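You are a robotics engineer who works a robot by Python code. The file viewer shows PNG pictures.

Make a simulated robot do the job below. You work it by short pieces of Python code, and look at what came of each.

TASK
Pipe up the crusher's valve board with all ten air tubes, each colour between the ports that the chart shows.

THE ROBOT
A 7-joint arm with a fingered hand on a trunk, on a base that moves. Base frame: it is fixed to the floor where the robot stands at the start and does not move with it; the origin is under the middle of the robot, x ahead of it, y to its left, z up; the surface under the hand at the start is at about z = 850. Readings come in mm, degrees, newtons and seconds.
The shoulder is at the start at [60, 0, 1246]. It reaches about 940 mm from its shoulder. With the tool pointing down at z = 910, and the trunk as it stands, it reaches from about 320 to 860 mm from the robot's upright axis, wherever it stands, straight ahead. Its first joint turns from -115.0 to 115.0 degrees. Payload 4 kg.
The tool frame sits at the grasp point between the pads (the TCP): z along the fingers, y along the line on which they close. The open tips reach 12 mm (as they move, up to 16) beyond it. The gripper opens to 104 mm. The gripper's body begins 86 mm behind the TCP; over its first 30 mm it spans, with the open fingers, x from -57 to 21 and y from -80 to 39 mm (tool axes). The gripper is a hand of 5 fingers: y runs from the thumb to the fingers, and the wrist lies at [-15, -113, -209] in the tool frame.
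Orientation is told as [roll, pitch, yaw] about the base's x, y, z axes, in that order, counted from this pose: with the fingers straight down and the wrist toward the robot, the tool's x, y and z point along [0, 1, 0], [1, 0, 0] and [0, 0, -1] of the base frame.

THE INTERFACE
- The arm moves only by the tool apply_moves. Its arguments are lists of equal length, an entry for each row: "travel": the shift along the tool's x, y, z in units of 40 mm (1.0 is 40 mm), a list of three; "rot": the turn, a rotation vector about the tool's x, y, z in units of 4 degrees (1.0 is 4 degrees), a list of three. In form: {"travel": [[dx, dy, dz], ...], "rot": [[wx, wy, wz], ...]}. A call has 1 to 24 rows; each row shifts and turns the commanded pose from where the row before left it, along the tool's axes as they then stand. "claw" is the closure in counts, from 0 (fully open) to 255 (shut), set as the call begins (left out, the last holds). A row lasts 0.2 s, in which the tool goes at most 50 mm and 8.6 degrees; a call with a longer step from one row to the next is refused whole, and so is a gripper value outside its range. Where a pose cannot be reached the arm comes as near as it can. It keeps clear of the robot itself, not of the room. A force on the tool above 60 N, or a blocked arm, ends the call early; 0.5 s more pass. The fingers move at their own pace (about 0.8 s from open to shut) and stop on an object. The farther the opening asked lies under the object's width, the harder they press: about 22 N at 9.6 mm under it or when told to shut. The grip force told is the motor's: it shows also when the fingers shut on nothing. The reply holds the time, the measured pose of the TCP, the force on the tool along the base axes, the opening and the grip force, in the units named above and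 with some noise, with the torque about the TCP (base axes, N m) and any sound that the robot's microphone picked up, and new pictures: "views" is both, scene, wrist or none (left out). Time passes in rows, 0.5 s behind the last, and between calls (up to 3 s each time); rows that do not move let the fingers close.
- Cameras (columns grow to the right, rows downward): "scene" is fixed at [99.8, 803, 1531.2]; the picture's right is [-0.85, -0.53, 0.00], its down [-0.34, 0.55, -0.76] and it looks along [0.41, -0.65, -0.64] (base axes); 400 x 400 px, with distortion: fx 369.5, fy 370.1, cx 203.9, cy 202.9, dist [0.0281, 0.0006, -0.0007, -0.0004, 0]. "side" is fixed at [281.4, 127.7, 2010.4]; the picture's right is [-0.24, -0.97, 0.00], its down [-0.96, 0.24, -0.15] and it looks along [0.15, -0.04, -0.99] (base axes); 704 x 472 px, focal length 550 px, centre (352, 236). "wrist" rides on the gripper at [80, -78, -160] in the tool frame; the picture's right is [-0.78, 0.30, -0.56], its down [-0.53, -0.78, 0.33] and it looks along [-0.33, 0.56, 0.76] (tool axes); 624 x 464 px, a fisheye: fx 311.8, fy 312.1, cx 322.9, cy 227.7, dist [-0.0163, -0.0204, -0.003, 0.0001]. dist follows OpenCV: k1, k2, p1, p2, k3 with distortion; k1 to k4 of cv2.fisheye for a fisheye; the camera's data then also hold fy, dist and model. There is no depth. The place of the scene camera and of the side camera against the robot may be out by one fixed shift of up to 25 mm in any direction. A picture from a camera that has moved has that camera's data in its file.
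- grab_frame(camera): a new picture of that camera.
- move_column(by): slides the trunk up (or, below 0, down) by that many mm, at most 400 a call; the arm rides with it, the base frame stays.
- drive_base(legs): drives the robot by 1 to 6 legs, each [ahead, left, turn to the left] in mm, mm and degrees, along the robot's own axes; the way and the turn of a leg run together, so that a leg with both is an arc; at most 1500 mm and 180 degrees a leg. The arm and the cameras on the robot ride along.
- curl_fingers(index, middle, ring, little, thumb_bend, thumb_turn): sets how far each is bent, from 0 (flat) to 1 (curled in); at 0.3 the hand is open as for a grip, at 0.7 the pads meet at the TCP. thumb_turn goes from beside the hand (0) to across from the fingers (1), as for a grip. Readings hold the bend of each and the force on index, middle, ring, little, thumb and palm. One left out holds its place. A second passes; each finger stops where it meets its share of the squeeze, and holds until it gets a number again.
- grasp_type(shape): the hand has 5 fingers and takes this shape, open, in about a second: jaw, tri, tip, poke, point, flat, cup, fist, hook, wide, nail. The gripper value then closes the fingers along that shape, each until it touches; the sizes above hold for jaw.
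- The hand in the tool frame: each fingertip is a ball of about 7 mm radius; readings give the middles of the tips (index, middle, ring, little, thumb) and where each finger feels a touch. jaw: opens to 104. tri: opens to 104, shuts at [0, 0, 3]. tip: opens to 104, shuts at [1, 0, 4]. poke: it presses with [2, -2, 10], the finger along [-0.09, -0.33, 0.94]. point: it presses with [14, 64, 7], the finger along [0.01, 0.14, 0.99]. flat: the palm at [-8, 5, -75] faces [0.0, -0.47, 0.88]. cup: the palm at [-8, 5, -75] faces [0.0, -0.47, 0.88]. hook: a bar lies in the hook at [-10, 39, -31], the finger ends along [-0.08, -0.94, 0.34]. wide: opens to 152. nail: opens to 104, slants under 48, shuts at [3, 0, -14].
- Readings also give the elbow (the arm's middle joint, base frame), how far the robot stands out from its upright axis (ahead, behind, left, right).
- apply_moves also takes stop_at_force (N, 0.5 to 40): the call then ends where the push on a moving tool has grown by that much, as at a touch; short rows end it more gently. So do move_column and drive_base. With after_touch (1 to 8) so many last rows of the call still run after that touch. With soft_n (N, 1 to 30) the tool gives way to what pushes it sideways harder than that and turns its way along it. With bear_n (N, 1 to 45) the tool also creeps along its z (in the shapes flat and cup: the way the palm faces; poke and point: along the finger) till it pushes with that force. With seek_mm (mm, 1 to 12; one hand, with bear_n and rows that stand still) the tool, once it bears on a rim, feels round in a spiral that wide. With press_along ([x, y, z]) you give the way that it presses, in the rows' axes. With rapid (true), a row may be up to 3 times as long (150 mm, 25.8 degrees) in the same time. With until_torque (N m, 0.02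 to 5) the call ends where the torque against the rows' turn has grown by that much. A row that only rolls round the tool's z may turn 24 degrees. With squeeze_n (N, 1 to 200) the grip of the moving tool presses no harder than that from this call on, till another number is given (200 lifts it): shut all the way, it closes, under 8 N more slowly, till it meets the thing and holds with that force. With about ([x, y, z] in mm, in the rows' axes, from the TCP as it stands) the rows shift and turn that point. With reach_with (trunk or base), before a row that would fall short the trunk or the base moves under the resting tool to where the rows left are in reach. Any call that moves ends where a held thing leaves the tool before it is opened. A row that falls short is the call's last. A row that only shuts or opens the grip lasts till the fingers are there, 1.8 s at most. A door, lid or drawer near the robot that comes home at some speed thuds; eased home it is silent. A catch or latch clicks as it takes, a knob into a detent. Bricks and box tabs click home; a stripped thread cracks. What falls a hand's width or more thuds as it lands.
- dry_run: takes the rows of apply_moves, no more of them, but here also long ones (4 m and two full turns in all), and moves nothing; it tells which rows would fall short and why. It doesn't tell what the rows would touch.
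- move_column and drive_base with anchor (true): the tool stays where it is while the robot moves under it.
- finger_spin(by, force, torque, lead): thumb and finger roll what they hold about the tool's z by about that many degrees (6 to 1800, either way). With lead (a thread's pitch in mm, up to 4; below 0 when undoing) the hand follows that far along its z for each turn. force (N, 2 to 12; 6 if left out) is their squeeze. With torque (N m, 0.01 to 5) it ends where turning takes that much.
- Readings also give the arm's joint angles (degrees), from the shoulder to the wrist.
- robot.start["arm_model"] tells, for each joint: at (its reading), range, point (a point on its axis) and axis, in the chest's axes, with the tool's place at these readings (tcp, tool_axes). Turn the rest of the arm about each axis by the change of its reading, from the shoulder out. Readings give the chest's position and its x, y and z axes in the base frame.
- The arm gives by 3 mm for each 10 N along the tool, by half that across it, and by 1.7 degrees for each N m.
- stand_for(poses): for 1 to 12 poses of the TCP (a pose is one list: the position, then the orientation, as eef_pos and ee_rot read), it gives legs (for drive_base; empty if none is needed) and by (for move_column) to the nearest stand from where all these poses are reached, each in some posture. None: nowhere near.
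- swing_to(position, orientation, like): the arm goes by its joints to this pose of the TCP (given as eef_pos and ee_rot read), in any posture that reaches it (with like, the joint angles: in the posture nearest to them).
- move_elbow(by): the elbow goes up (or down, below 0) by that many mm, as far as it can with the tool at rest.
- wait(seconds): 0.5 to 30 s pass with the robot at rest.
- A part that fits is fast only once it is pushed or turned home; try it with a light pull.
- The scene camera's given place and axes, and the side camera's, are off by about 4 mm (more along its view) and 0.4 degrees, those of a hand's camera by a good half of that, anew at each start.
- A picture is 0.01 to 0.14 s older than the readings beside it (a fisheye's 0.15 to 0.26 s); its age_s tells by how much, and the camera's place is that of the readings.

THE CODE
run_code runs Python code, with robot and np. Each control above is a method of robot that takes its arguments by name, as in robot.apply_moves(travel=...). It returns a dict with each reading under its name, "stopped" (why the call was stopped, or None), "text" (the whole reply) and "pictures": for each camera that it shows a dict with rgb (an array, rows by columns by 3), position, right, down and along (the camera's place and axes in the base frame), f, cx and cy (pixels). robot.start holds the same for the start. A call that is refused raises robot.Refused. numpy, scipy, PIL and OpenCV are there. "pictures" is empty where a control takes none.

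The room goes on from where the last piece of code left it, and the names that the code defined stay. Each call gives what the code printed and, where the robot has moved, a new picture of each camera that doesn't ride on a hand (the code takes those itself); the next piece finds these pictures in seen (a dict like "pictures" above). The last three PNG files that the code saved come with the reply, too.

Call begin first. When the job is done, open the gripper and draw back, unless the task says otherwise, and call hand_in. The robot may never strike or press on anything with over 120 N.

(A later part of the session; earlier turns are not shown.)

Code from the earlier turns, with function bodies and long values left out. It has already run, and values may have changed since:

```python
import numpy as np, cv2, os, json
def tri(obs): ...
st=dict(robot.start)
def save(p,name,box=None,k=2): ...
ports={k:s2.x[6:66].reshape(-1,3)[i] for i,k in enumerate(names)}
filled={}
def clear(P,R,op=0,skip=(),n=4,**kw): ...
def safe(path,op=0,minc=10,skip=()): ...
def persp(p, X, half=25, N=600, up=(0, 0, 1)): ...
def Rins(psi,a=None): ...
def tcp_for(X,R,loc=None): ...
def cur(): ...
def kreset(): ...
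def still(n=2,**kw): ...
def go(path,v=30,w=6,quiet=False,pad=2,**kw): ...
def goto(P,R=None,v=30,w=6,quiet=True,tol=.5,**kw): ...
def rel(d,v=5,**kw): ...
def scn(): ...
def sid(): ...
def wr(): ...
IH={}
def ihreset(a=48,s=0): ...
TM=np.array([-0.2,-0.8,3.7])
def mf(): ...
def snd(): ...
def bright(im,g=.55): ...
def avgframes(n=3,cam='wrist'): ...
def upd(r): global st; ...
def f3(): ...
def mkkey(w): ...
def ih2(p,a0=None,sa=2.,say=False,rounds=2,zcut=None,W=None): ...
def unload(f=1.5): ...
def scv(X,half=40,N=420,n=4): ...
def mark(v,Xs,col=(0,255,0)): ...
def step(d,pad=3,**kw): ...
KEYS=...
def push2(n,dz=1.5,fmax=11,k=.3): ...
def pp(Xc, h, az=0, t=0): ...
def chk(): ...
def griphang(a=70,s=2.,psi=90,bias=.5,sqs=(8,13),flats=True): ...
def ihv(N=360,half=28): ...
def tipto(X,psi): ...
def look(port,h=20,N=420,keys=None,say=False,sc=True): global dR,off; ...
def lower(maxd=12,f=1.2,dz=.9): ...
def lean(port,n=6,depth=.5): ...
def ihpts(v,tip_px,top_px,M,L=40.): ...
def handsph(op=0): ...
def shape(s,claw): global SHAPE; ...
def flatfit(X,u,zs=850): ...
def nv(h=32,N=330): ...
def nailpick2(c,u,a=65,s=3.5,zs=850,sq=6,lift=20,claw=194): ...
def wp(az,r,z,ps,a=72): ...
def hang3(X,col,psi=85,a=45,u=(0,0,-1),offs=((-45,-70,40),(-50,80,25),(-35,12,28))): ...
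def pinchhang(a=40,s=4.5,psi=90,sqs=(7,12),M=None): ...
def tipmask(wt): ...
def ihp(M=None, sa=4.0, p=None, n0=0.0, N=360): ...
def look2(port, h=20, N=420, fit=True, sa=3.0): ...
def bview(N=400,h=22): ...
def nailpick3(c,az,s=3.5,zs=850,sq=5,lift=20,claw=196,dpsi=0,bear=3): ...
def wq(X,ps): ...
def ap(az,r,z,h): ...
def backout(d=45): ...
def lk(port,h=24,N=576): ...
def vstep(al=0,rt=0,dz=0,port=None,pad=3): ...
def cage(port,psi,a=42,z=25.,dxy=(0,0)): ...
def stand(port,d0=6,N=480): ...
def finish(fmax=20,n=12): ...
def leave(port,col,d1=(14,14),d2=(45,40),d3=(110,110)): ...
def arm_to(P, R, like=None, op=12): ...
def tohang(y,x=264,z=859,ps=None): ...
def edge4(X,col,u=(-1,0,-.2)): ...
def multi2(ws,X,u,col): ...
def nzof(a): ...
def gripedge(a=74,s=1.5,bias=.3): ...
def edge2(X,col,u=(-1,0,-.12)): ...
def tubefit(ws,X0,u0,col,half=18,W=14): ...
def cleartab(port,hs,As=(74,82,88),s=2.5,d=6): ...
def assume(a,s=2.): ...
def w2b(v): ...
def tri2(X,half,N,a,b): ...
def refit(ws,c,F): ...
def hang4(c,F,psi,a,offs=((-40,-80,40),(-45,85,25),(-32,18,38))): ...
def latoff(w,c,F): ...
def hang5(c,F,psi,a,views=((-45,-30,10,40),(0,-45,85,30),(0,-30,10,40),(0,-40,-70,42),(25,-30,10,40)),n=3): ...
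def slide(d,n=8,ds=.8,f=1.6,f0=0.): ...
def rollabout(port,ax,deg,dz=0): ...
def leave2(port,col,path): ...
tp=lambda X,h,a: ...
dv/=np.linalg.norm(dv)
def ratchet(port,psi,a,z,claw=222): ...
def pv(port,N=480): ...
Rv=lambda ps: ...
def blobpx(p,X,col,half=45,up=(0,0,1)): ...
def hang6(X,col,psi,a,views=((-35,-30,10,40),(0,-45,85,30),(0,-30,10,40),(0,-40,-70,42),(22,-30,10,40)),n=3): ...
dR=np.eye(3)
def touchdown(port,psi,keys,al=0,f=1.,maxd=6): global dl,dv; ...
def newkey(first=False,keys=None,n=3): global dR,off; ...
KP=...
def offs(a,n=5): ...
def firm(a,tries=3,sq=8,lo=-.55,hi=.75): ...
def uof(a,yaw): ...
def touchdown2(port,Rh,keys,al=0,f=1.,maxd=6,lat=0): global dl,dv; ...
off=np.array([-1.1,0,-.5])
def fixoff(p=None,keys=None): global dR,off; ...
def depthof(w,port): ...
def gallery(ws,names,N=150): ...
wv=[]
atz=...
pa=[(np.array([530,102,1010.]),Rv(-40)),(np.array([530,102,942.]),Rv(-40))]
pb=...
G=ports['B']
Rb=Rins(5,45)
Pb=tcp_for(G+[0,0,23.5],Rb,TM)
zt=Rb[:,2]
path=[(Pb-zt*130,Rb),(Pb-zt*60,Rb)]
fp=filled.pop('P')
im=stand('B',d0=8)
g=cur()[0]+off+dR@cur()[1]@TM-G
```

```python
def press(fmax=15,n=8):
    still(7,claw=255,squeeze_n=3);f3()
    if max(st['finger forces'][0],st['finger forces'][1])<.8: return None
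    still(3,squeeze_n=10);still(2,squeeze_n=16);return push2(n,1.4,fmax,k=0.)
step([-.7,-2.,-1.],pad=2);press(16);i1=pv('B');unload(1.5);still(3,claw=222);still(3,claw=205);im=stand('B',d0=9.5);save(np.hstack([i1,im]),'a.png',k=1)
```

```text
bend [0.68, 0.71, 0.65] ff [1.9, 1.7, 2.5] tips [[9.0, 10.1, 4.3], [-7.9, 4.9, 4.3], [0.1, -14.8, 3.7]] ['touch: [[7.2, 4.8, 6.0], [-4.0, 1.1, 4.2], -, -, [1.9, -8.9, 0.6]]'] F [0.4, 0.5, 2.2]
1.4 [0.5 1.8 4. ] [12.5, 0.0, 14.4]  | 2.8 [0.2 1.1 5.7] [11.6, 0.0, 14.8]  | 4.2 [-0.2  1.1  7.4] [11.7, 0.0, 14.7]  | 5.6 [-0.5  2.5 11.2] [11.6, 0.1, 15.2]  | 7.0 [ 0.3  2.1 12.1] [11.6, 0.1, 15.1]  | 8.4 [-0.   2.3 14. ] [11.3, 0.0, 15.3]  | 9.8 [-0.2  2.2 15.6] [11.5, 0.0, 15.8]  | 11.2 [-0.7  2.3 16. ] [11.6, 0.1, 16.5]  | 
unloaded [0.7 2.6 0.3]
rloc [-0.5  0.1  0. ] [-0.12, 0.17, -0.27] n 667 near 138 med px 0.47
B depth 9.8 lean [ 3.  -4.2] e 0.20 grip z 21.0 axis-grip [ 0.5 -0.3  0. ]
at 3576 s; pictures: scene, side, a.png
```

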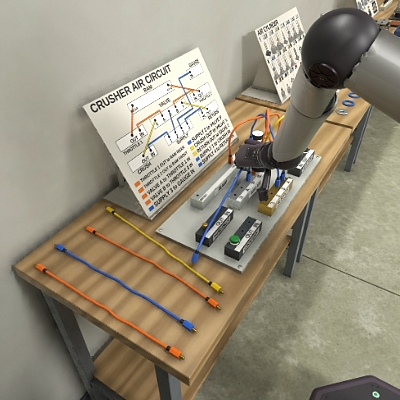

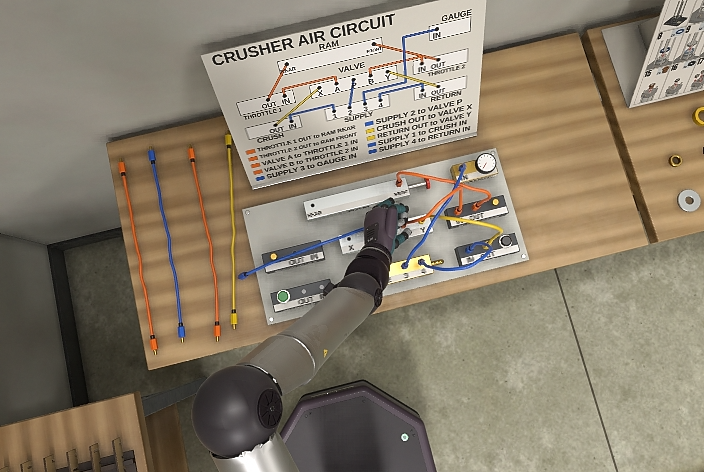

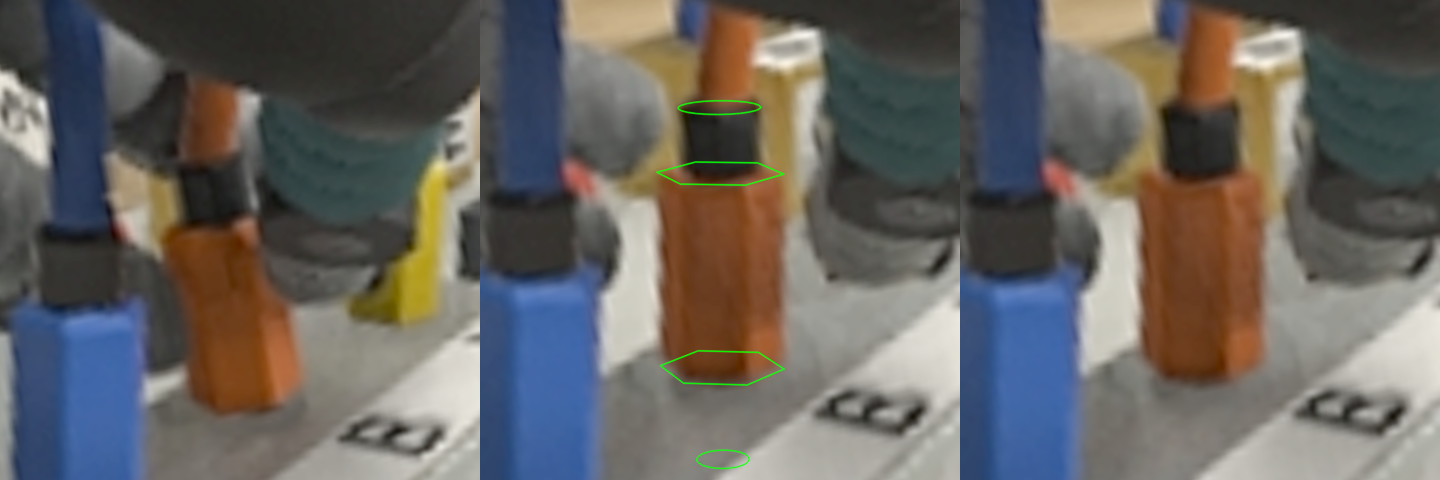

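```python
step([0,1.6,.3],pad=2);press(15,7);i1=pv('B');unload(1.5);still(3,claw=222);still(3,claw=205);im=stand('B',d0=9.5);save(np.hstack([i1,im]),'a.png',k=1)
```

```text
bend [0.68, 0.7, 0.67] ff [3.5, 1.3, 3.6] tips [[8.9, 8.2, 4.0], [-7.8, 8.4, 3.5], [0.0, -14.0, 3.1]] ['touch: [[8.1, 4.2, 5.0], [-3.6, 5.1, 2.5], -, -, [1.6, -8.2, 2.0]]'] F [0.1, 2.0, 2.0]
1.4 [1.  2.7 3.2] [12.2, 5.1, 15.7]  | 2.8 [-0.1  3.3  5.5] [12.2, 5.4, 15.9]  | 4.2 [-0.1  3.3  7.5] [12.1, 6.2, 16.2]  | 5.6 [0.4 2.1 9.7] [11.7, 7.2, 16.4]  | 7.0 [ 1.   2.4 10. ] [12.0, 7.3, 16.2]  | 8.4 [ 1.1  2.2 11.4] [12.1, 8.0, 16.4]  | 9.8 [-0.5  2.1 14.2] [11.8, 9.3, 17.1]  | 
unloaded [1.5 2.7 0.2]
rloc [-0.8 -0.   0.3] [-0.12, 0.12, -0.24] n 655 near 134 med px 0.46
B depth 11.5 lean [ 3.6 -4.2] e 0.22 grip z 20.1 axis-grip [ 1.  -1.8  0. ]
at 3592 s; pictures: scene, side, a.png
```

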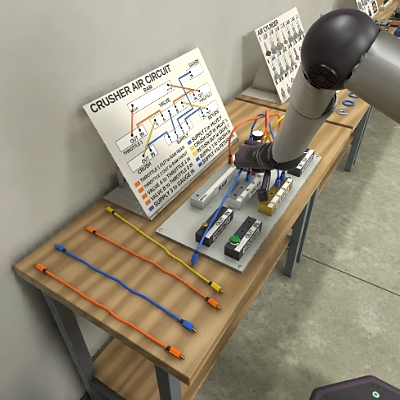

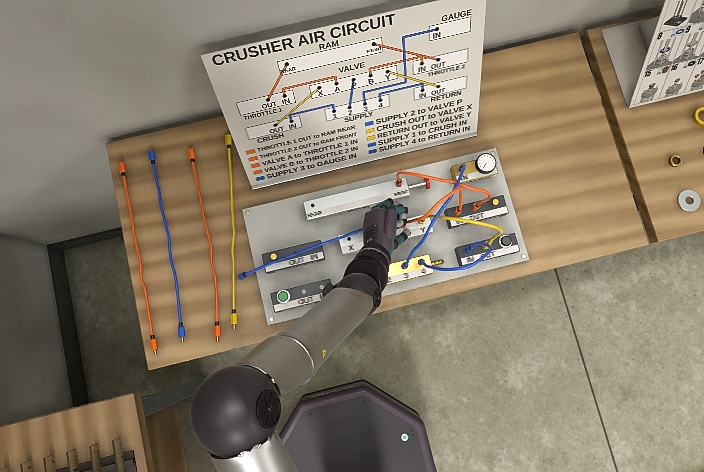

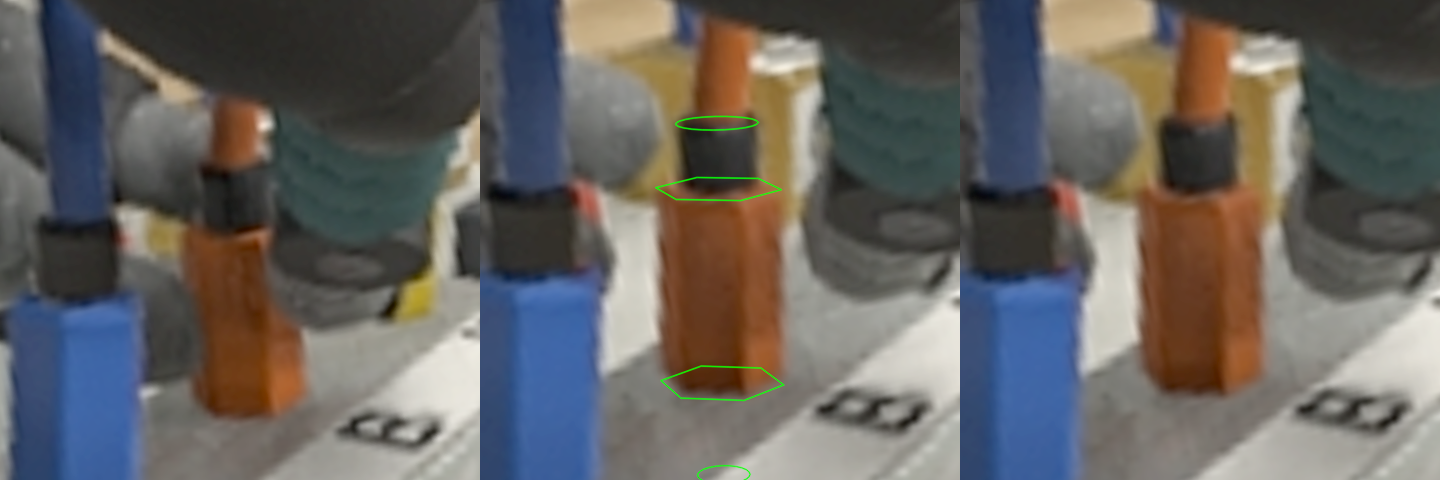

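```python
p_,R_=cur();still(2,claw=195);go([(p_-zt*60,R_),(p_-zt*130,R_)],v=9,quiet=True,stop_at_force=4);filled['B']='o'
G=ports['S3'];filled.pop('S3');Rb=Rins(52,42);Pb=tcp_for(G+[0,0,21.5],Rb,TM);zt=Rb[:,2];print(clear(Pb,Rb,op=10,n=3))
path=[(Pb-zt*110,Rb),(Pb-zt*40,Rb)]
if safe(path+[(Pb,Rb)],op=10,minc=2):
    go(path[:1],v=22,w=7,quiet=True,claw=203);goto(*path[1],v=10);fixoff();go([(Pb-off-zt*10,dR.T@Rb)],v=6,quiet=True,stop_at_force=3);goto(Pb-off,dR.T@Rb,v=4,tol=.4)
    im=stand('S3',d0=8.7);g=cur()[0]+off+dR@cur()[1]@TM-G;print('grip',g,mf());save(im,'a.png',k=1.1)
```

```text
[(8.4, 'index', 'supply'), (11.8, 'thumb', 'P_S4'), (14.7, 'thumb', 'supply')]
rloc [-1.4  0.5  0.3] [-0.1, 0.15, 0.11] n 615 near 431 med px 0.27
rloc [-0.2  1.2  0.1] [0.0, -0.03, 0.19] n 640 near 362 med px 0.30
S3 depth 9.2 lean [ 6.1 -3.9] e 0.23 grip z 21.1 axis-grip [ 1.1 -2.4  0. ]
grip [ 1.2  0.7 21.1] [ 0.3 -0.2 -0.1]
at 3606 s; pictures: scene, side, a.png
```

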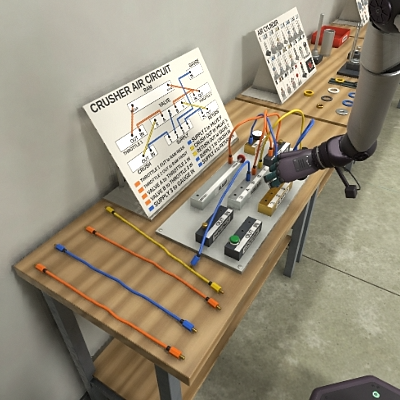

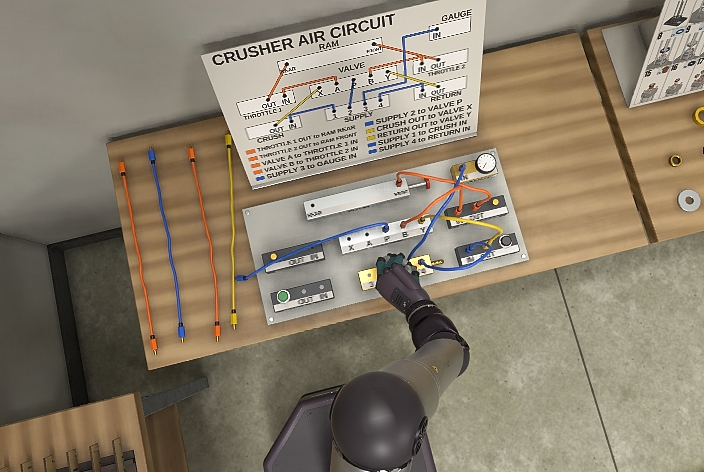

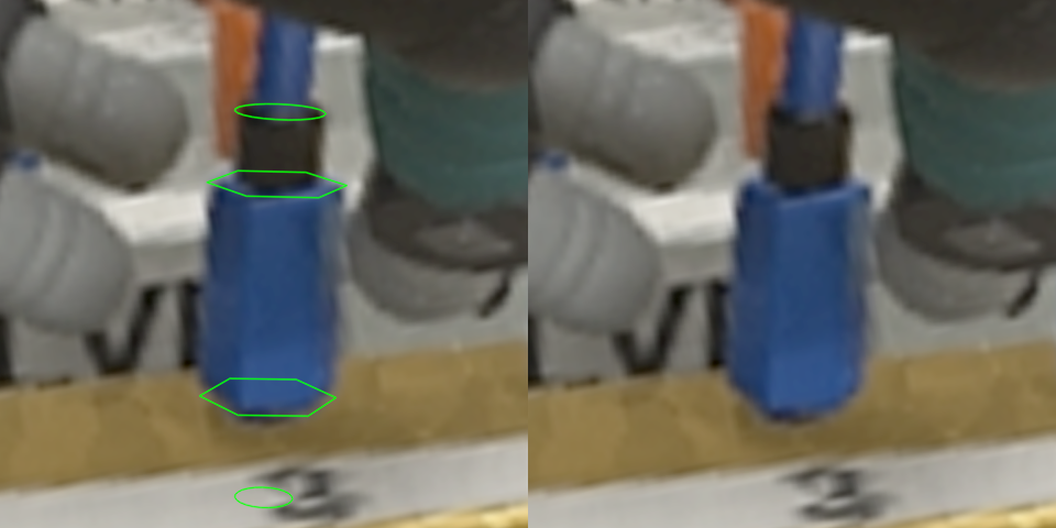

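```python
step([-.4,-1.5,0],pad=2);press(14,7);unload(1.5);still(3,claw=222);still(3,claw=205);im=stand('S3',d0=9.7);save(im,'a.png',k=1)
p_,R_=cur();go([(p_-zt*40,R_),(p_-zt*120,R_)],v=10,quiet=True,stop_at_force=4);filled['S3']='b'
d_=sid();print([atz(d_,q,z) for q,z in (((340,237),970),((310,247),950),((290,255),930))])
```

```text
bend [0.67, 0.67, 0.69] ff [1.4, 1.4, 4.0] tips [[8.8, 11.0, 4.0], [-7.8, 11.5, 3.6], [0.0, -12.5, 4.5]] ['touch: [[6.8, 6.6, 6.2], [-3.7, 6.2, 4.1], -, -, [-0.9, -6.0, 3.2]]'] F [-0.6, -0.8, 1.4]
1.4 [-1.9  0.4  2.8] [8.2, 9.5, 16.2]  | 2.8 [-1.2  0.4  6. ] [8.2, 11.4, 16.6]  | 4.2 [-1.9  0.8  8.1] [9.7, 12.4, 16.7]  | 5.6 [-2.3  0.8 10.1] [9.8, 13.1, 17.2]  | 7.0 [-2.2  0.6 12. ] [10.1, 13.5, 17.3]  | 8.4 [-3.3  0.6 12.7] [9.7, 9.1, 17.3]  | 9.8 [-3.   0.1 14.1] [9.2, 9.9, 17.5]  | 
unloaded [-2.   0.4  0.5]
rloc [-0.5  0.2 -0.8] [-0.01, 0.03, -0.13] n 662 near 363 med px 0.30
S3 depth 10.9 lean [ 7.3 -2.1] e 0.41 grip z 19.3 axis-grip [1.8 0.4 0. ]
[array([450.9, 116. , 970. ]), array([449. , 176.5, 950. ]), array([446.1, 219.1, 930. ])]
at 3629 s; pictures: scene, side, a.png
```

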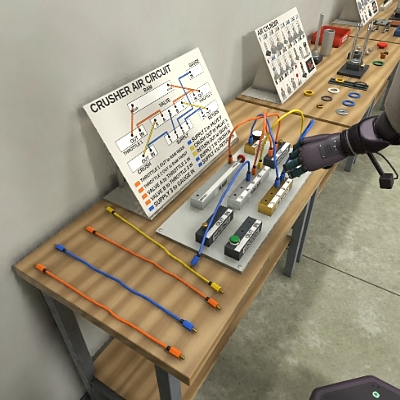

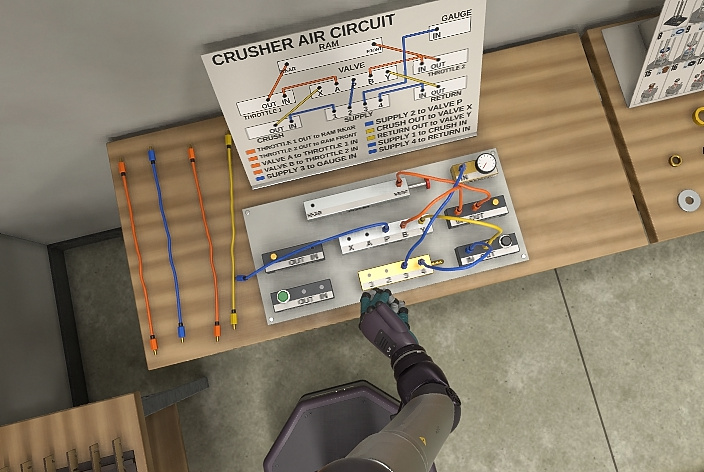

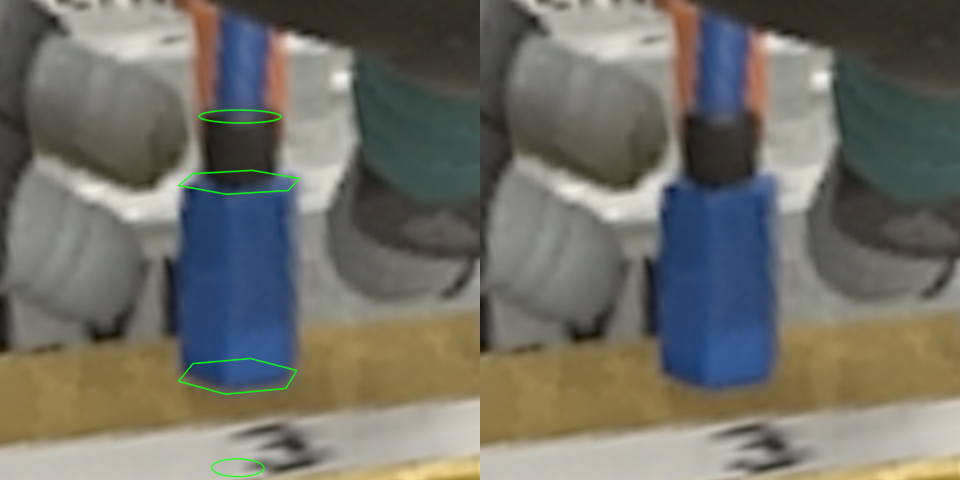

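```python
pa=[(np.array([400,160,1040.]),Rv(10)),(np.array([452,170,1000.]),Rv(0)),(np.array([452,170,935.]),Rv(0))]
pb=[(np.array([450,180,990.]),Rv(0)),(np.array([400,185,1010.]),Rv(18)),(np.array([340,150,1000.]),Rv(42)),(np.array([295,110,960.]),Rv(60)),(np.array([285,100,920.]),Rv(62))]
if safe(pa+pb,op=40,minc=8):
    go(pa[:2],v=24,w=7,quiet=True,claw=130);go(pa[2:],v=12,quiet=True);still(6,claw=255,squeeze_n=3);i0=bright(scv(cur()[0],110,400,n=1)['rgb'],.8);go(pb,v=9,w=4,quiet=True);still(3)
    save(np.hstack([i0,bright(scv([330,130,900],170,400,n=1)['rgb'],.8),bright(persp(wr(),[290,110,880],150,400)['rgb'],.8)]),'a.png',k=1.1)
```

```text
at 3647 s; pictures: scene, side, a.png
```

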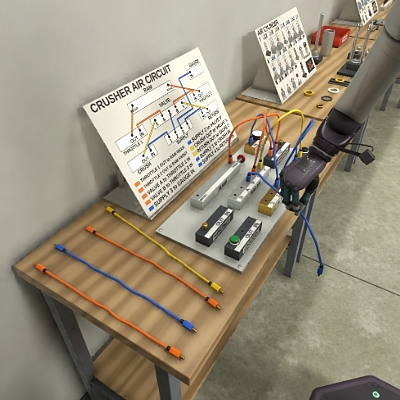

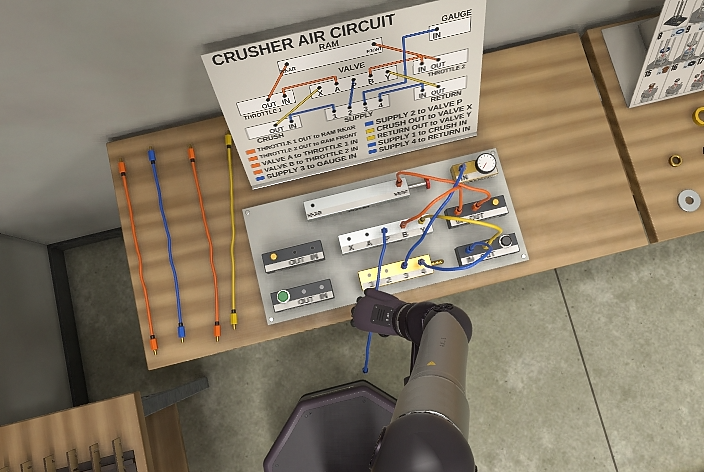

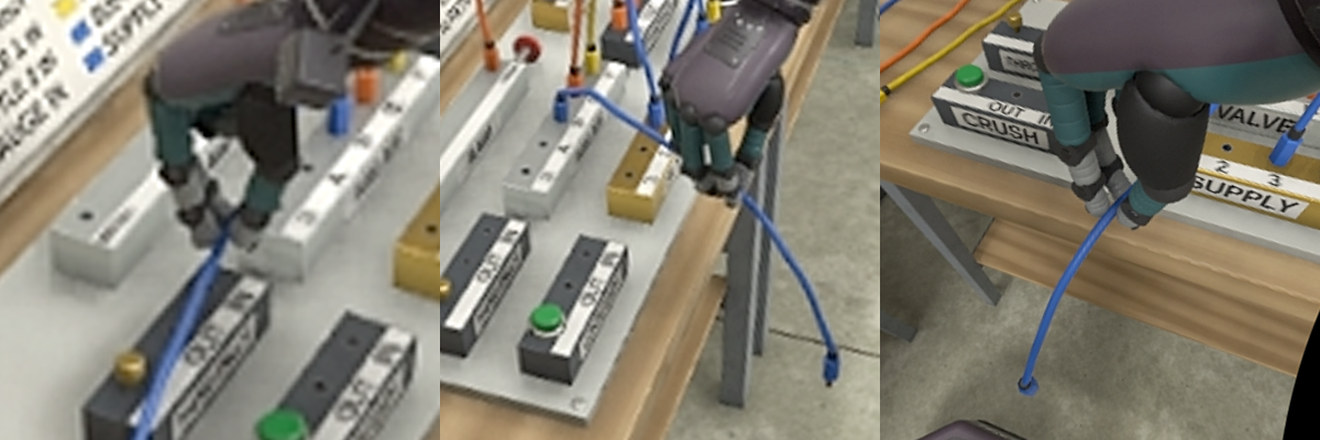

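```python
rel([4,-2,-15],v=5,quiet=True);still(5,claw=140);rel([0,0,70],v=12,quiet=True)
path=[(np.array([190,60,950.]),Rins(85,45))]
if safe(path,op=30): go(path,v=22,w=7,quiet=True,claw=205)
upd(robot.wait(seconds=4));s_,d_=scn(),sid();w=wr();X0=np.array([240,130,760.])
save(np.hstack([bright(persp(q,X0,120,440,up=u_)['rgb'],.8) for q,u_ in ((s_,(0,0,1)),(d_,(1,0,0)),(w,(0,0,1)))]),'a.png',k=1);print(st['joint angles'])
```

```text
[63.7, 51.4, -0.1, 120.7, -110.3, -58.1, -50.2]
at 3659 s; pictures: scene, side, a.png
```

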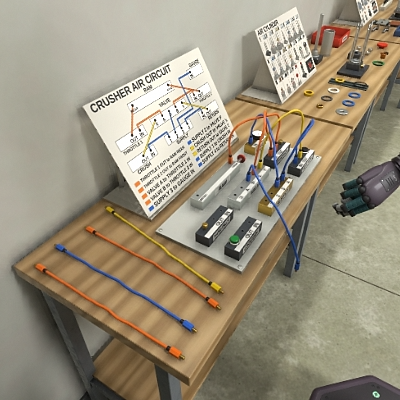

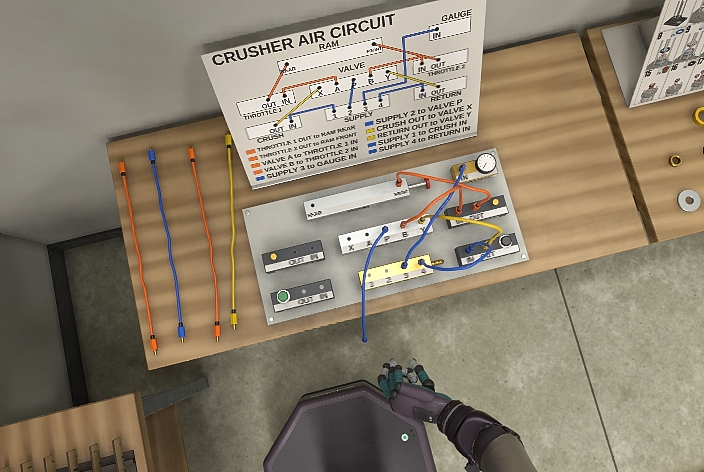

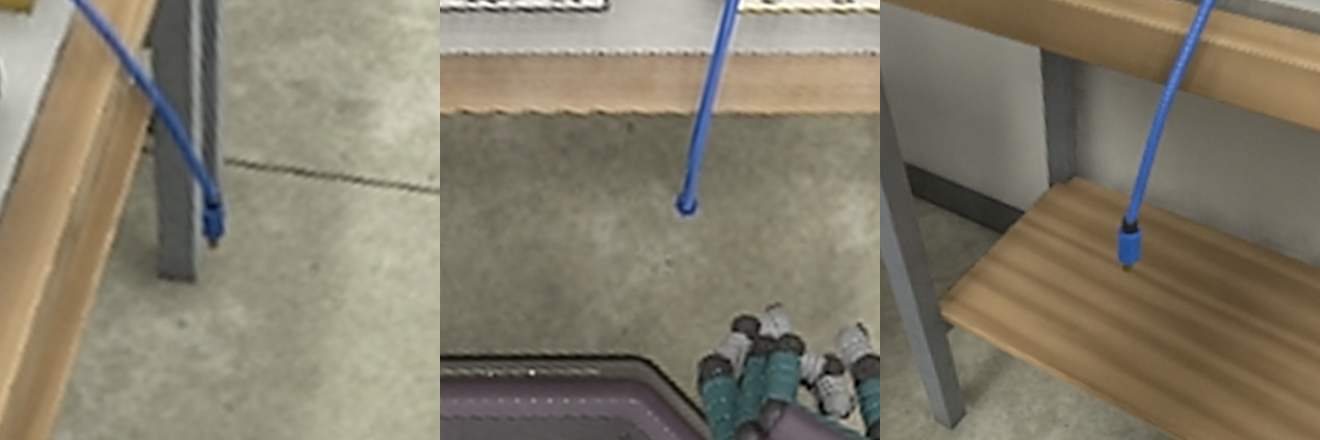

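```python
Xr,e=tri([(persp(s_,X0,120,440),np.array([213,222.])),(persp(d_,X0,120,440,up=(1,0,0)),np.array([246,207.])),(persp(w,X0,120,440),np.array([249,246.]))]);print(Xr,e)
upd(robot.move_column(by=-60,anchor=True));kreset();still(1)
ims=hang6(Xr,'b',88,82,views=((-25,-30,10,40),(0,-40,75,30),(0,-30,10,40),(0,-35,-60,42),(25,-30,10,40)))
if ims: save(np.hstack(ims),'a.png',k=.9)
print(st['joint angles'])
```

```text
[246.6 115.2 740.9] [0.6768540062163655, 0.7390106456706894, 1.1010472973283287]
multi [248.2 114.6 742.6] u [  -0.3   -0.6 -100. ] px [0.5 0.7 0.5 0.3 0.4] rolls [ 25.  24.  -7.  21. -24.] e [0.04, 0.05, 0.08, 0.06, 0.16]
refit [248.1 114.7 742.6] [  -0.    -0.4 -100. ] [0.7 0.5 0.7 0.2 0.6] [0.04, 0.05, 0.06, 0.06, 0.16]
flats az 2.595609058154622
[59.3, 89.7, -3.4, 88.7, -119.4, -87.4, -85.4]
at 3676 s; pictures: scene, side, a.png
```

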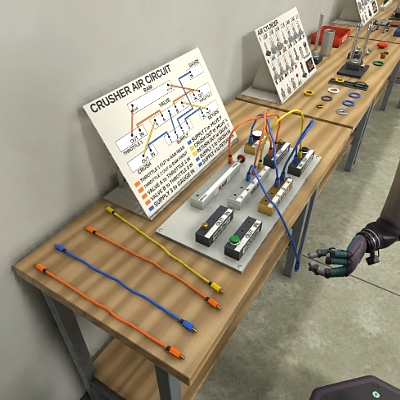

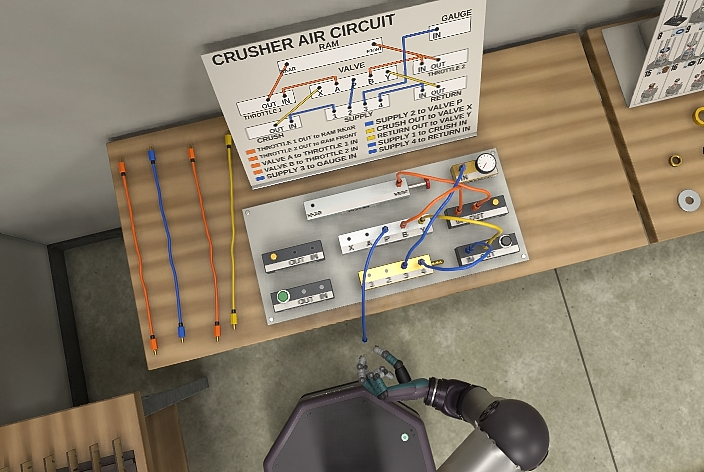

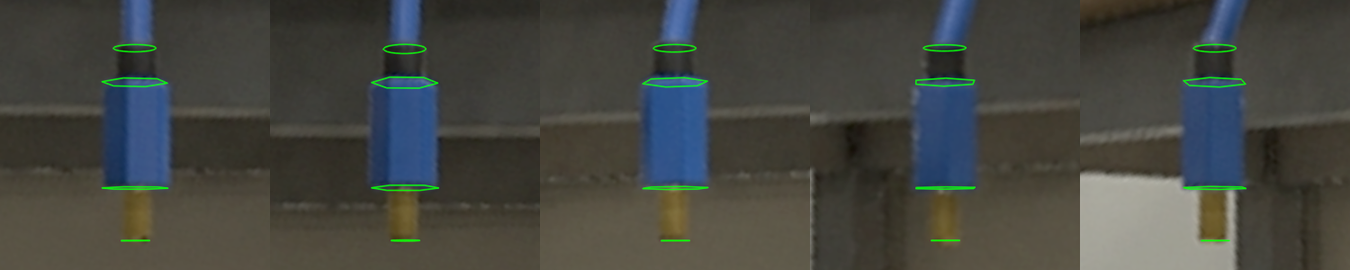

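```python
i2=griphang(84,s=1.5,psi=70,bias=.6,sqs=())
if i2:
    m,Ff=offs(84,4)
    if -.7<m<.8 and Ff[2]>1: still(3,squeeze_n=8);offs(84,3);ih2(avgframes(2),84,1.,rounds=3);i2.append(ihv())
    save(np.hstack(i2),'b.png',k=1.2)
print(st['joint angles'])
```

```text
[(53.5, 'mid', 'rail'), (55.1, 'mid', 'table')] [-84.1   0.2  62.6]
a 83.8 yaw -2.7 s 1.1 c [ 0.9 -1.2  3.7] tip [22.5 -2.2  6.1] e 0.18
feel [-1.5 -1.7 -0.5] [1.6 1.9 3.6]
bend [0.66, 0.67, 0.66] ff [1.6, 1.9, 3.7] tips [[8.6, 10.2, 4.9], [-8.1, 10.3, 4.6], [0.2, -13.3, 3.7]] ['touch: [[8.8, 5.2, 3.2], [-7.5, 4.7, 2.9], -, -, [-0.2, -8.2, 2.7]]'] F [-0.4, 0.7, 0.2]
a 83.8 yaw 1.1 s 0.6 c [ 0.4 -1.1  3.7] tip [22.1 -0.6  6.1] e 0.35
offs [-2.1 -1.7 -0.7] mean -1.26 [1.6 1.9 3.6] [10.2, 10.3, -13.3]
[77.3, 106.8, 13.3, 104.5, -81.0, -74.8, -119.5]
at 3685 s; pictures: scene, side, b.png
```

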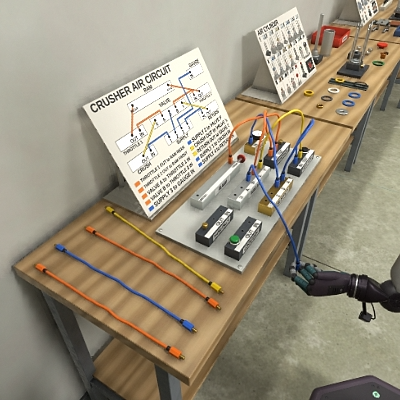

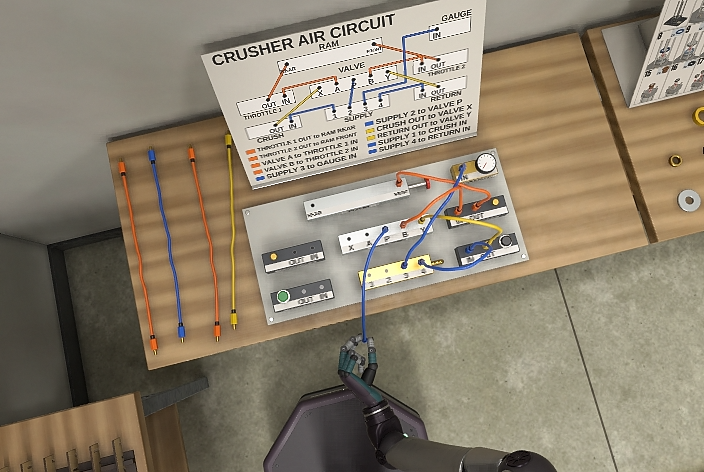

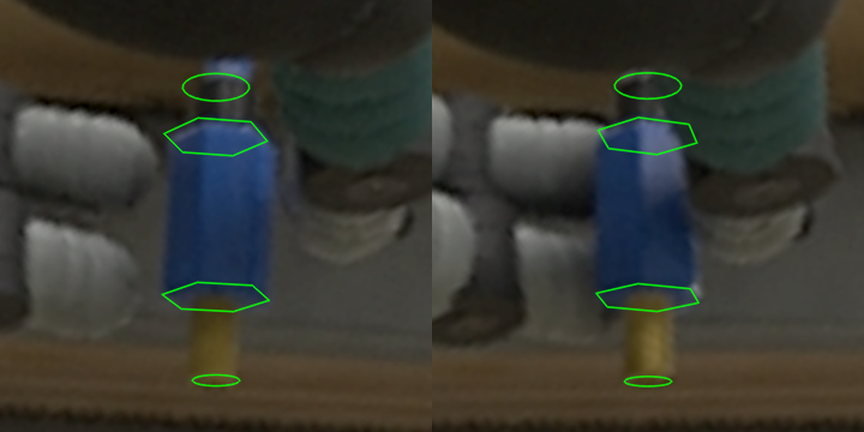

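```python
still(4,claw=205,squeeze_n=12);step(-cur()[1]@nzof(84)*1.4+[0,0,1.],pad=3);upd(robot.wait(seconds=3));still(8,claw=255,squeeze_n=3);m,Ff=offs(84,5)
if -.7<m<.8 and Ff[2]>1: still(3,squeeze_n=8);offs(84,3)
ihreset(84,1.5);ih2(avgframes(2),84,1.,rounds=3);save(ihv(),'b.png',k=1.2)
```

```text
offs [-0.1 -0.5  1.3] mean 0.50 [2.  1.6 3.6] [9.9, 12.2, -13.5]
offs [-0.2  0.6 -0.2] mean 0.04 [3.9 3.9 7.6] [9.9, 10.9, -11.3]
a 83.9 yaw -5.7 s 1.8 c [ 1.6 -0.9  4.2] tip [23.1 -3.1  6.5] e 0.19
at 3695 s; pictures: scene, side, b.png
```

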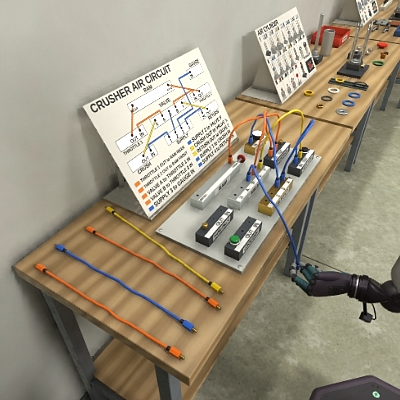

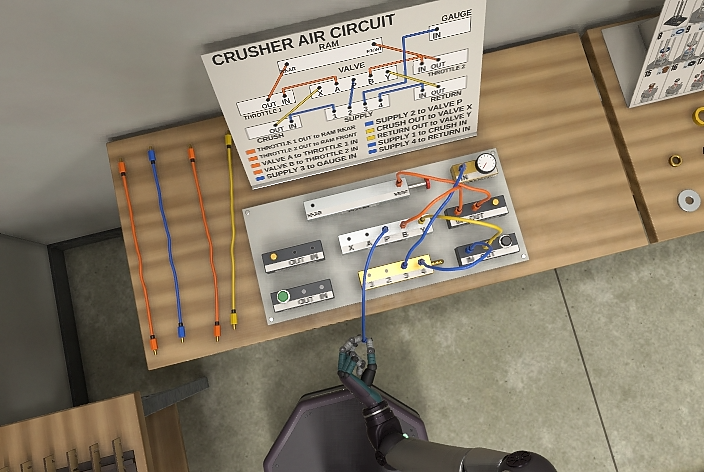

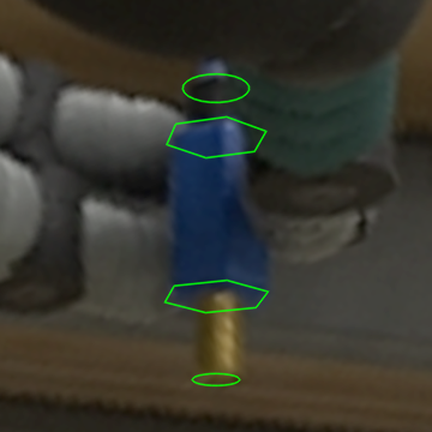

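```python
G=ports['S2'];c_=cur()[0]+cur()[1]@IH['c']
path=[pp(c_+[-5,2,8],158,-22,28)]
if safe(path,minc=5):
    go(path,v=8,w=5,quiet=True);still(4);upd(robot.move_column(by=60));kreset()
    path=[pp([232,118,870],160,-22,20),pp([250,108,945],162,-22,5),pp([300,85,950],164)]
    if safe(path,minc=5):
        go(path,v=14,w=5,quiet=True);still(2);offs(84,2);ih2(avgframes(2),85,2.,rounds=3)
        save(np.hstack([ihv(400),bright(scv([380,50,980],130,400,n=1)['rgb'],.8),bright(persp(sid(),[380,60,920],160,400,up=(1,0,0))['rgb'],.8)]),'a.png',k=1.1)
```

```text
offs [ 0.3 -0.2  0.3] mean 0.18 [4.2 3.6 7.7] [9.9, 10.7, -11.3]
a 83.1 yaw -5.5 s 1.8 c [ 1.5 -1.1  4.4] tip [23.1 -3.2  7. ] e 0.32
at 3703 s; pictures: scene, side, a.png
```

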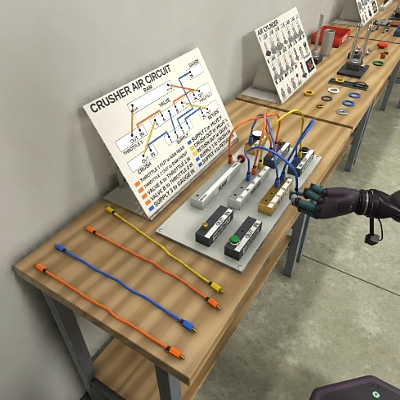

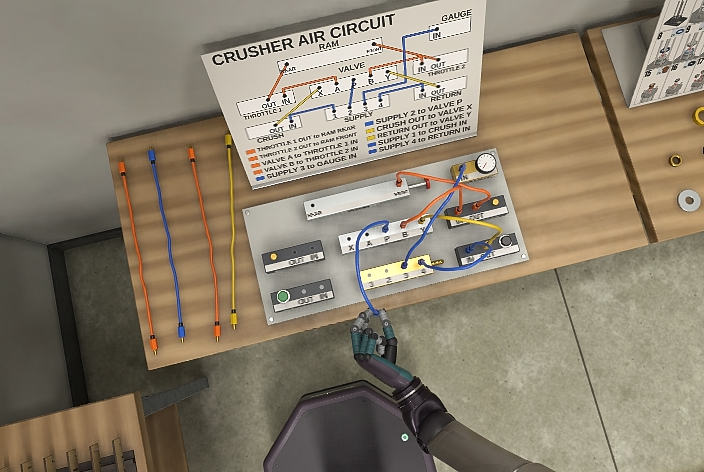

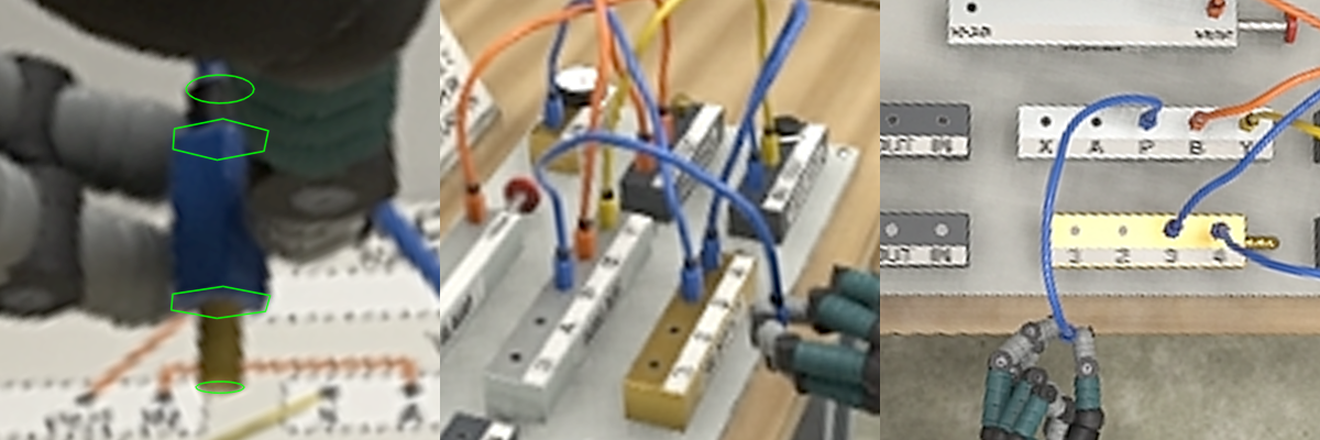

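```python
KW=[mkkey(w_) for w_ in wv];K2=KW[:3]+[KEYS[1],KP[1]];off=np.array([-1,.5,0.]);dR=np.eye(3)
cleartab('S2',(150,160,170,180),As=(84,),s=1.8)
path=[pp([350,52,940],166),tipto(G+[0,0,9],76)]
if safe(path,op=0,minc=1):
    go(path,v=14,quiet=True);goto(*path[-1]);ih2(avgframes(2),83.5,2.,rounds=3);i0=ihv(420);im=look('S2',h=30,keys=K2,say=True);offs(84,2)
    save(np.hstack([i0,im]),'a.png',k=1.1)
```

```text
S2 84 150:2 ind/suppl | 160:2 ind/suppl | 170:2 ind/suppl | 180:2 ind/suppl
a 82.3 yaw -8.5 s 1.7 c [ 1.4 -0.8  4.5] tip [22.8 -4.   7.4] e 0.47
rloc [-0.9  0.2 -0.2] [0.09, -0.28, 0.02] n 203 near 168 med px 0.19
tip-port [ 0.3 -1.5  8.9] tilt [ 0.5 -3.1] F [-0.3 -0.  -0.4]
offs [ 0.  -0.2  0.3] mean 0.08 [2.7 3.  5.5] [9.9, 12.5, -11.6]
at 3707 s; pictures: scene, side, a.png
```

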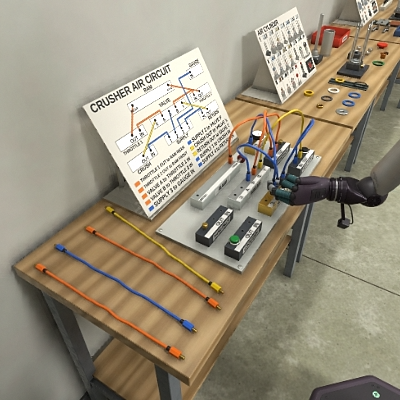

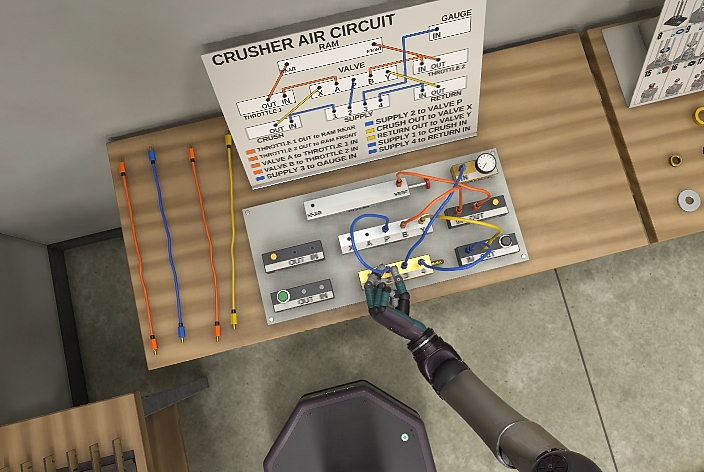

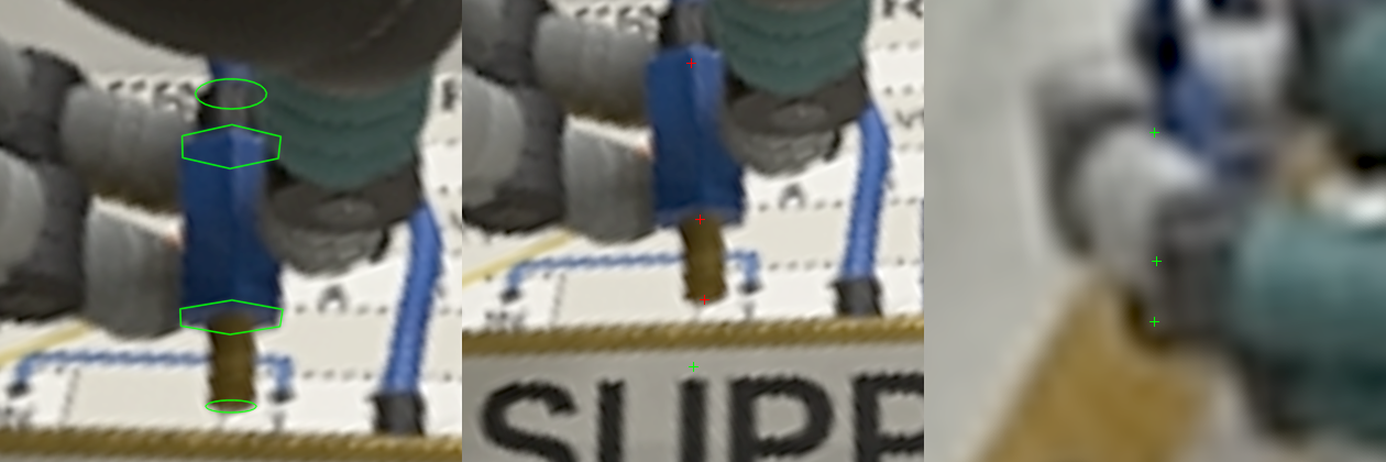

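```python
still(2,squeeze_n=11);save(touchdown('S2',76,K2,al=1.5),'a.png',k=1.1);print(dv)
```

```text
a 81.8 yaw -7.0 s 2.0 c [ 1.7 -1.3  4.1] tip [23.1 -3.9  7.1] e 0.57
tip-port [0.8 1.4 4. ] tilt [0.6 1.2] F [-0.1  0.1 -0.4]
lowered 2.1 [0.2, 0.3, 1.0] [ 0.  -0.   0.5]
tip-port [ 1.9 -0.1 -0.7] tilt [0.7 1.3] F [ 0.  -0.   0.5]
bend [0.69, 0.67, 0.67] ff [4.1, 3.4, 7.5] tips [[9.3, 9.3, 2.7], [-9.7, 11.3, 4.0], [-1.2, -13.2, 3.3]] ['touch: [[8.5, 4.0, 3.2], [-6.7, 5.8, 3.8], -, -, [0.0, -7.2, 3.1]]'] F [-0.7, 0.2, -0.3]
[1.  0.2 0. ]
at 3712 s; pictures: scene, side, a.png
```

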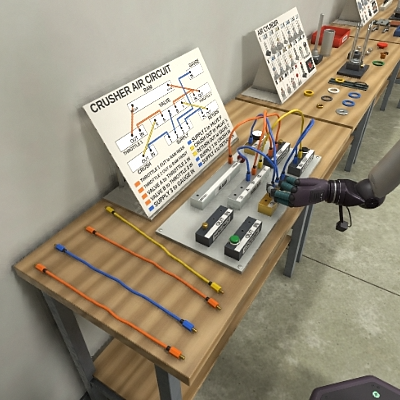

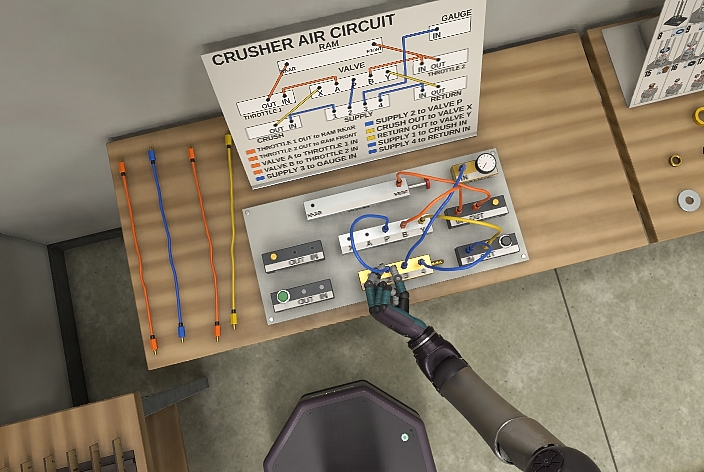

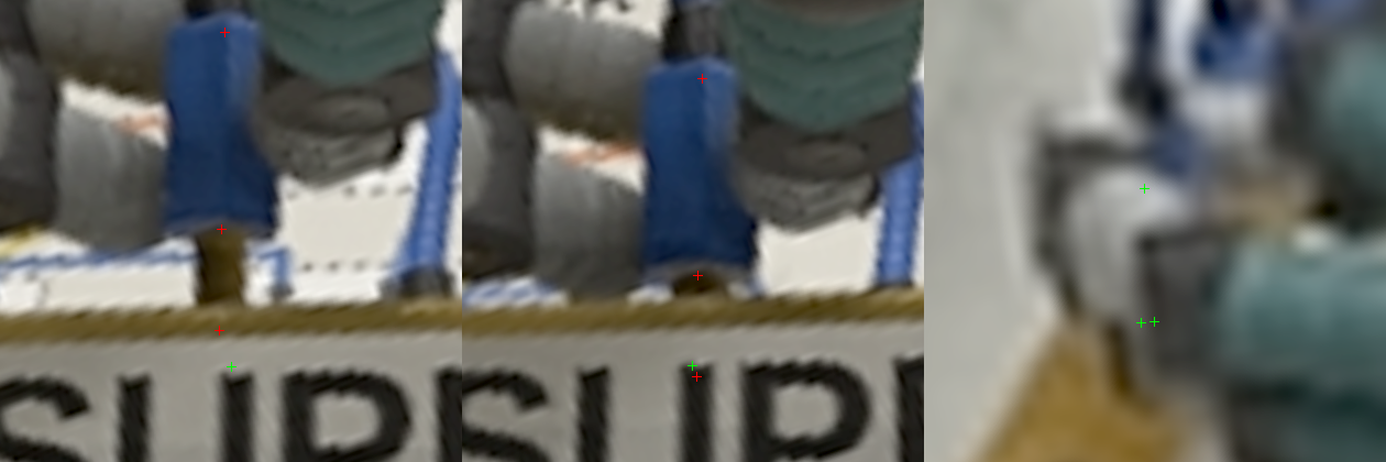

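```python
def push3(n,dz=1.,fmax=9,k=.3):
    # stops early where the force rises steeply (pin on the block top)
    tot=0;H=[mf()[2]]
    for i in range(n):
        F_=mf();lat=np.clip(F_[:2]*k*(np.abs(F_[:2])>.7),-.7,.7)*(F_[2]<5);r=step([lat[0],lat[1],-dz]);tot+=dz;F_=mf();H.append(F_[2]);print('%.1f'%tot,F_,snd() or '',end=' | ')
        if snd() or F_[2]>fmax or r['stopped']: break
        if tot<4.1 and len(H)>2 and H[-1]-H[-3]>3.6*dz: print('steep');return False
    print();return tot
print(push3(8));im2=look('S2',h=24,keys=K2);f3();save(im2,'a.png',k=1.2)
Pc,Rc=cur();print('index tip bottom',(Pc+off+dR@Rc@np.array(st['fingertips'][0]))[2]-7-892)
```

```text
1.0 [-0.5  1.2  1. ]  | 2.0 [-0.5  0.7  2.1]  | 3.0 [-0.8  0.8  3. ]  | 4.0 [-0.7  0.6  4.1]  | 5.0 [-1.1  0.4  3.8]  | 6.0 [-1.2  0.5  4.2]  | 7.0 [-0.6  0.6  5.7]  | 8.0 [-0.5  0.2  6.5]  | 
8.0
tip-port [ 0.2  0.9 -6. ] tilt [0.9 1.2] F [-0.5  0.2  6.5]
bend [0.68, 0.67, 0.69] ff [6.2, 6.2, 11.4] tips [[9.3, 9.3, 2.7], [-9.9, 10.7, 3.9], [0.0, -11.9, 4.3]] ['touch: [[8.1, 3.9, 3.1], [-8.6, 7.0, 3.3], -, -, [0.3, -7.8, 4.0]]'] F [-0.7, 0.6, 6.7]
index tip bottom 3.008948803824751
at 3720 s; pictures: scene, side, a.png
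```

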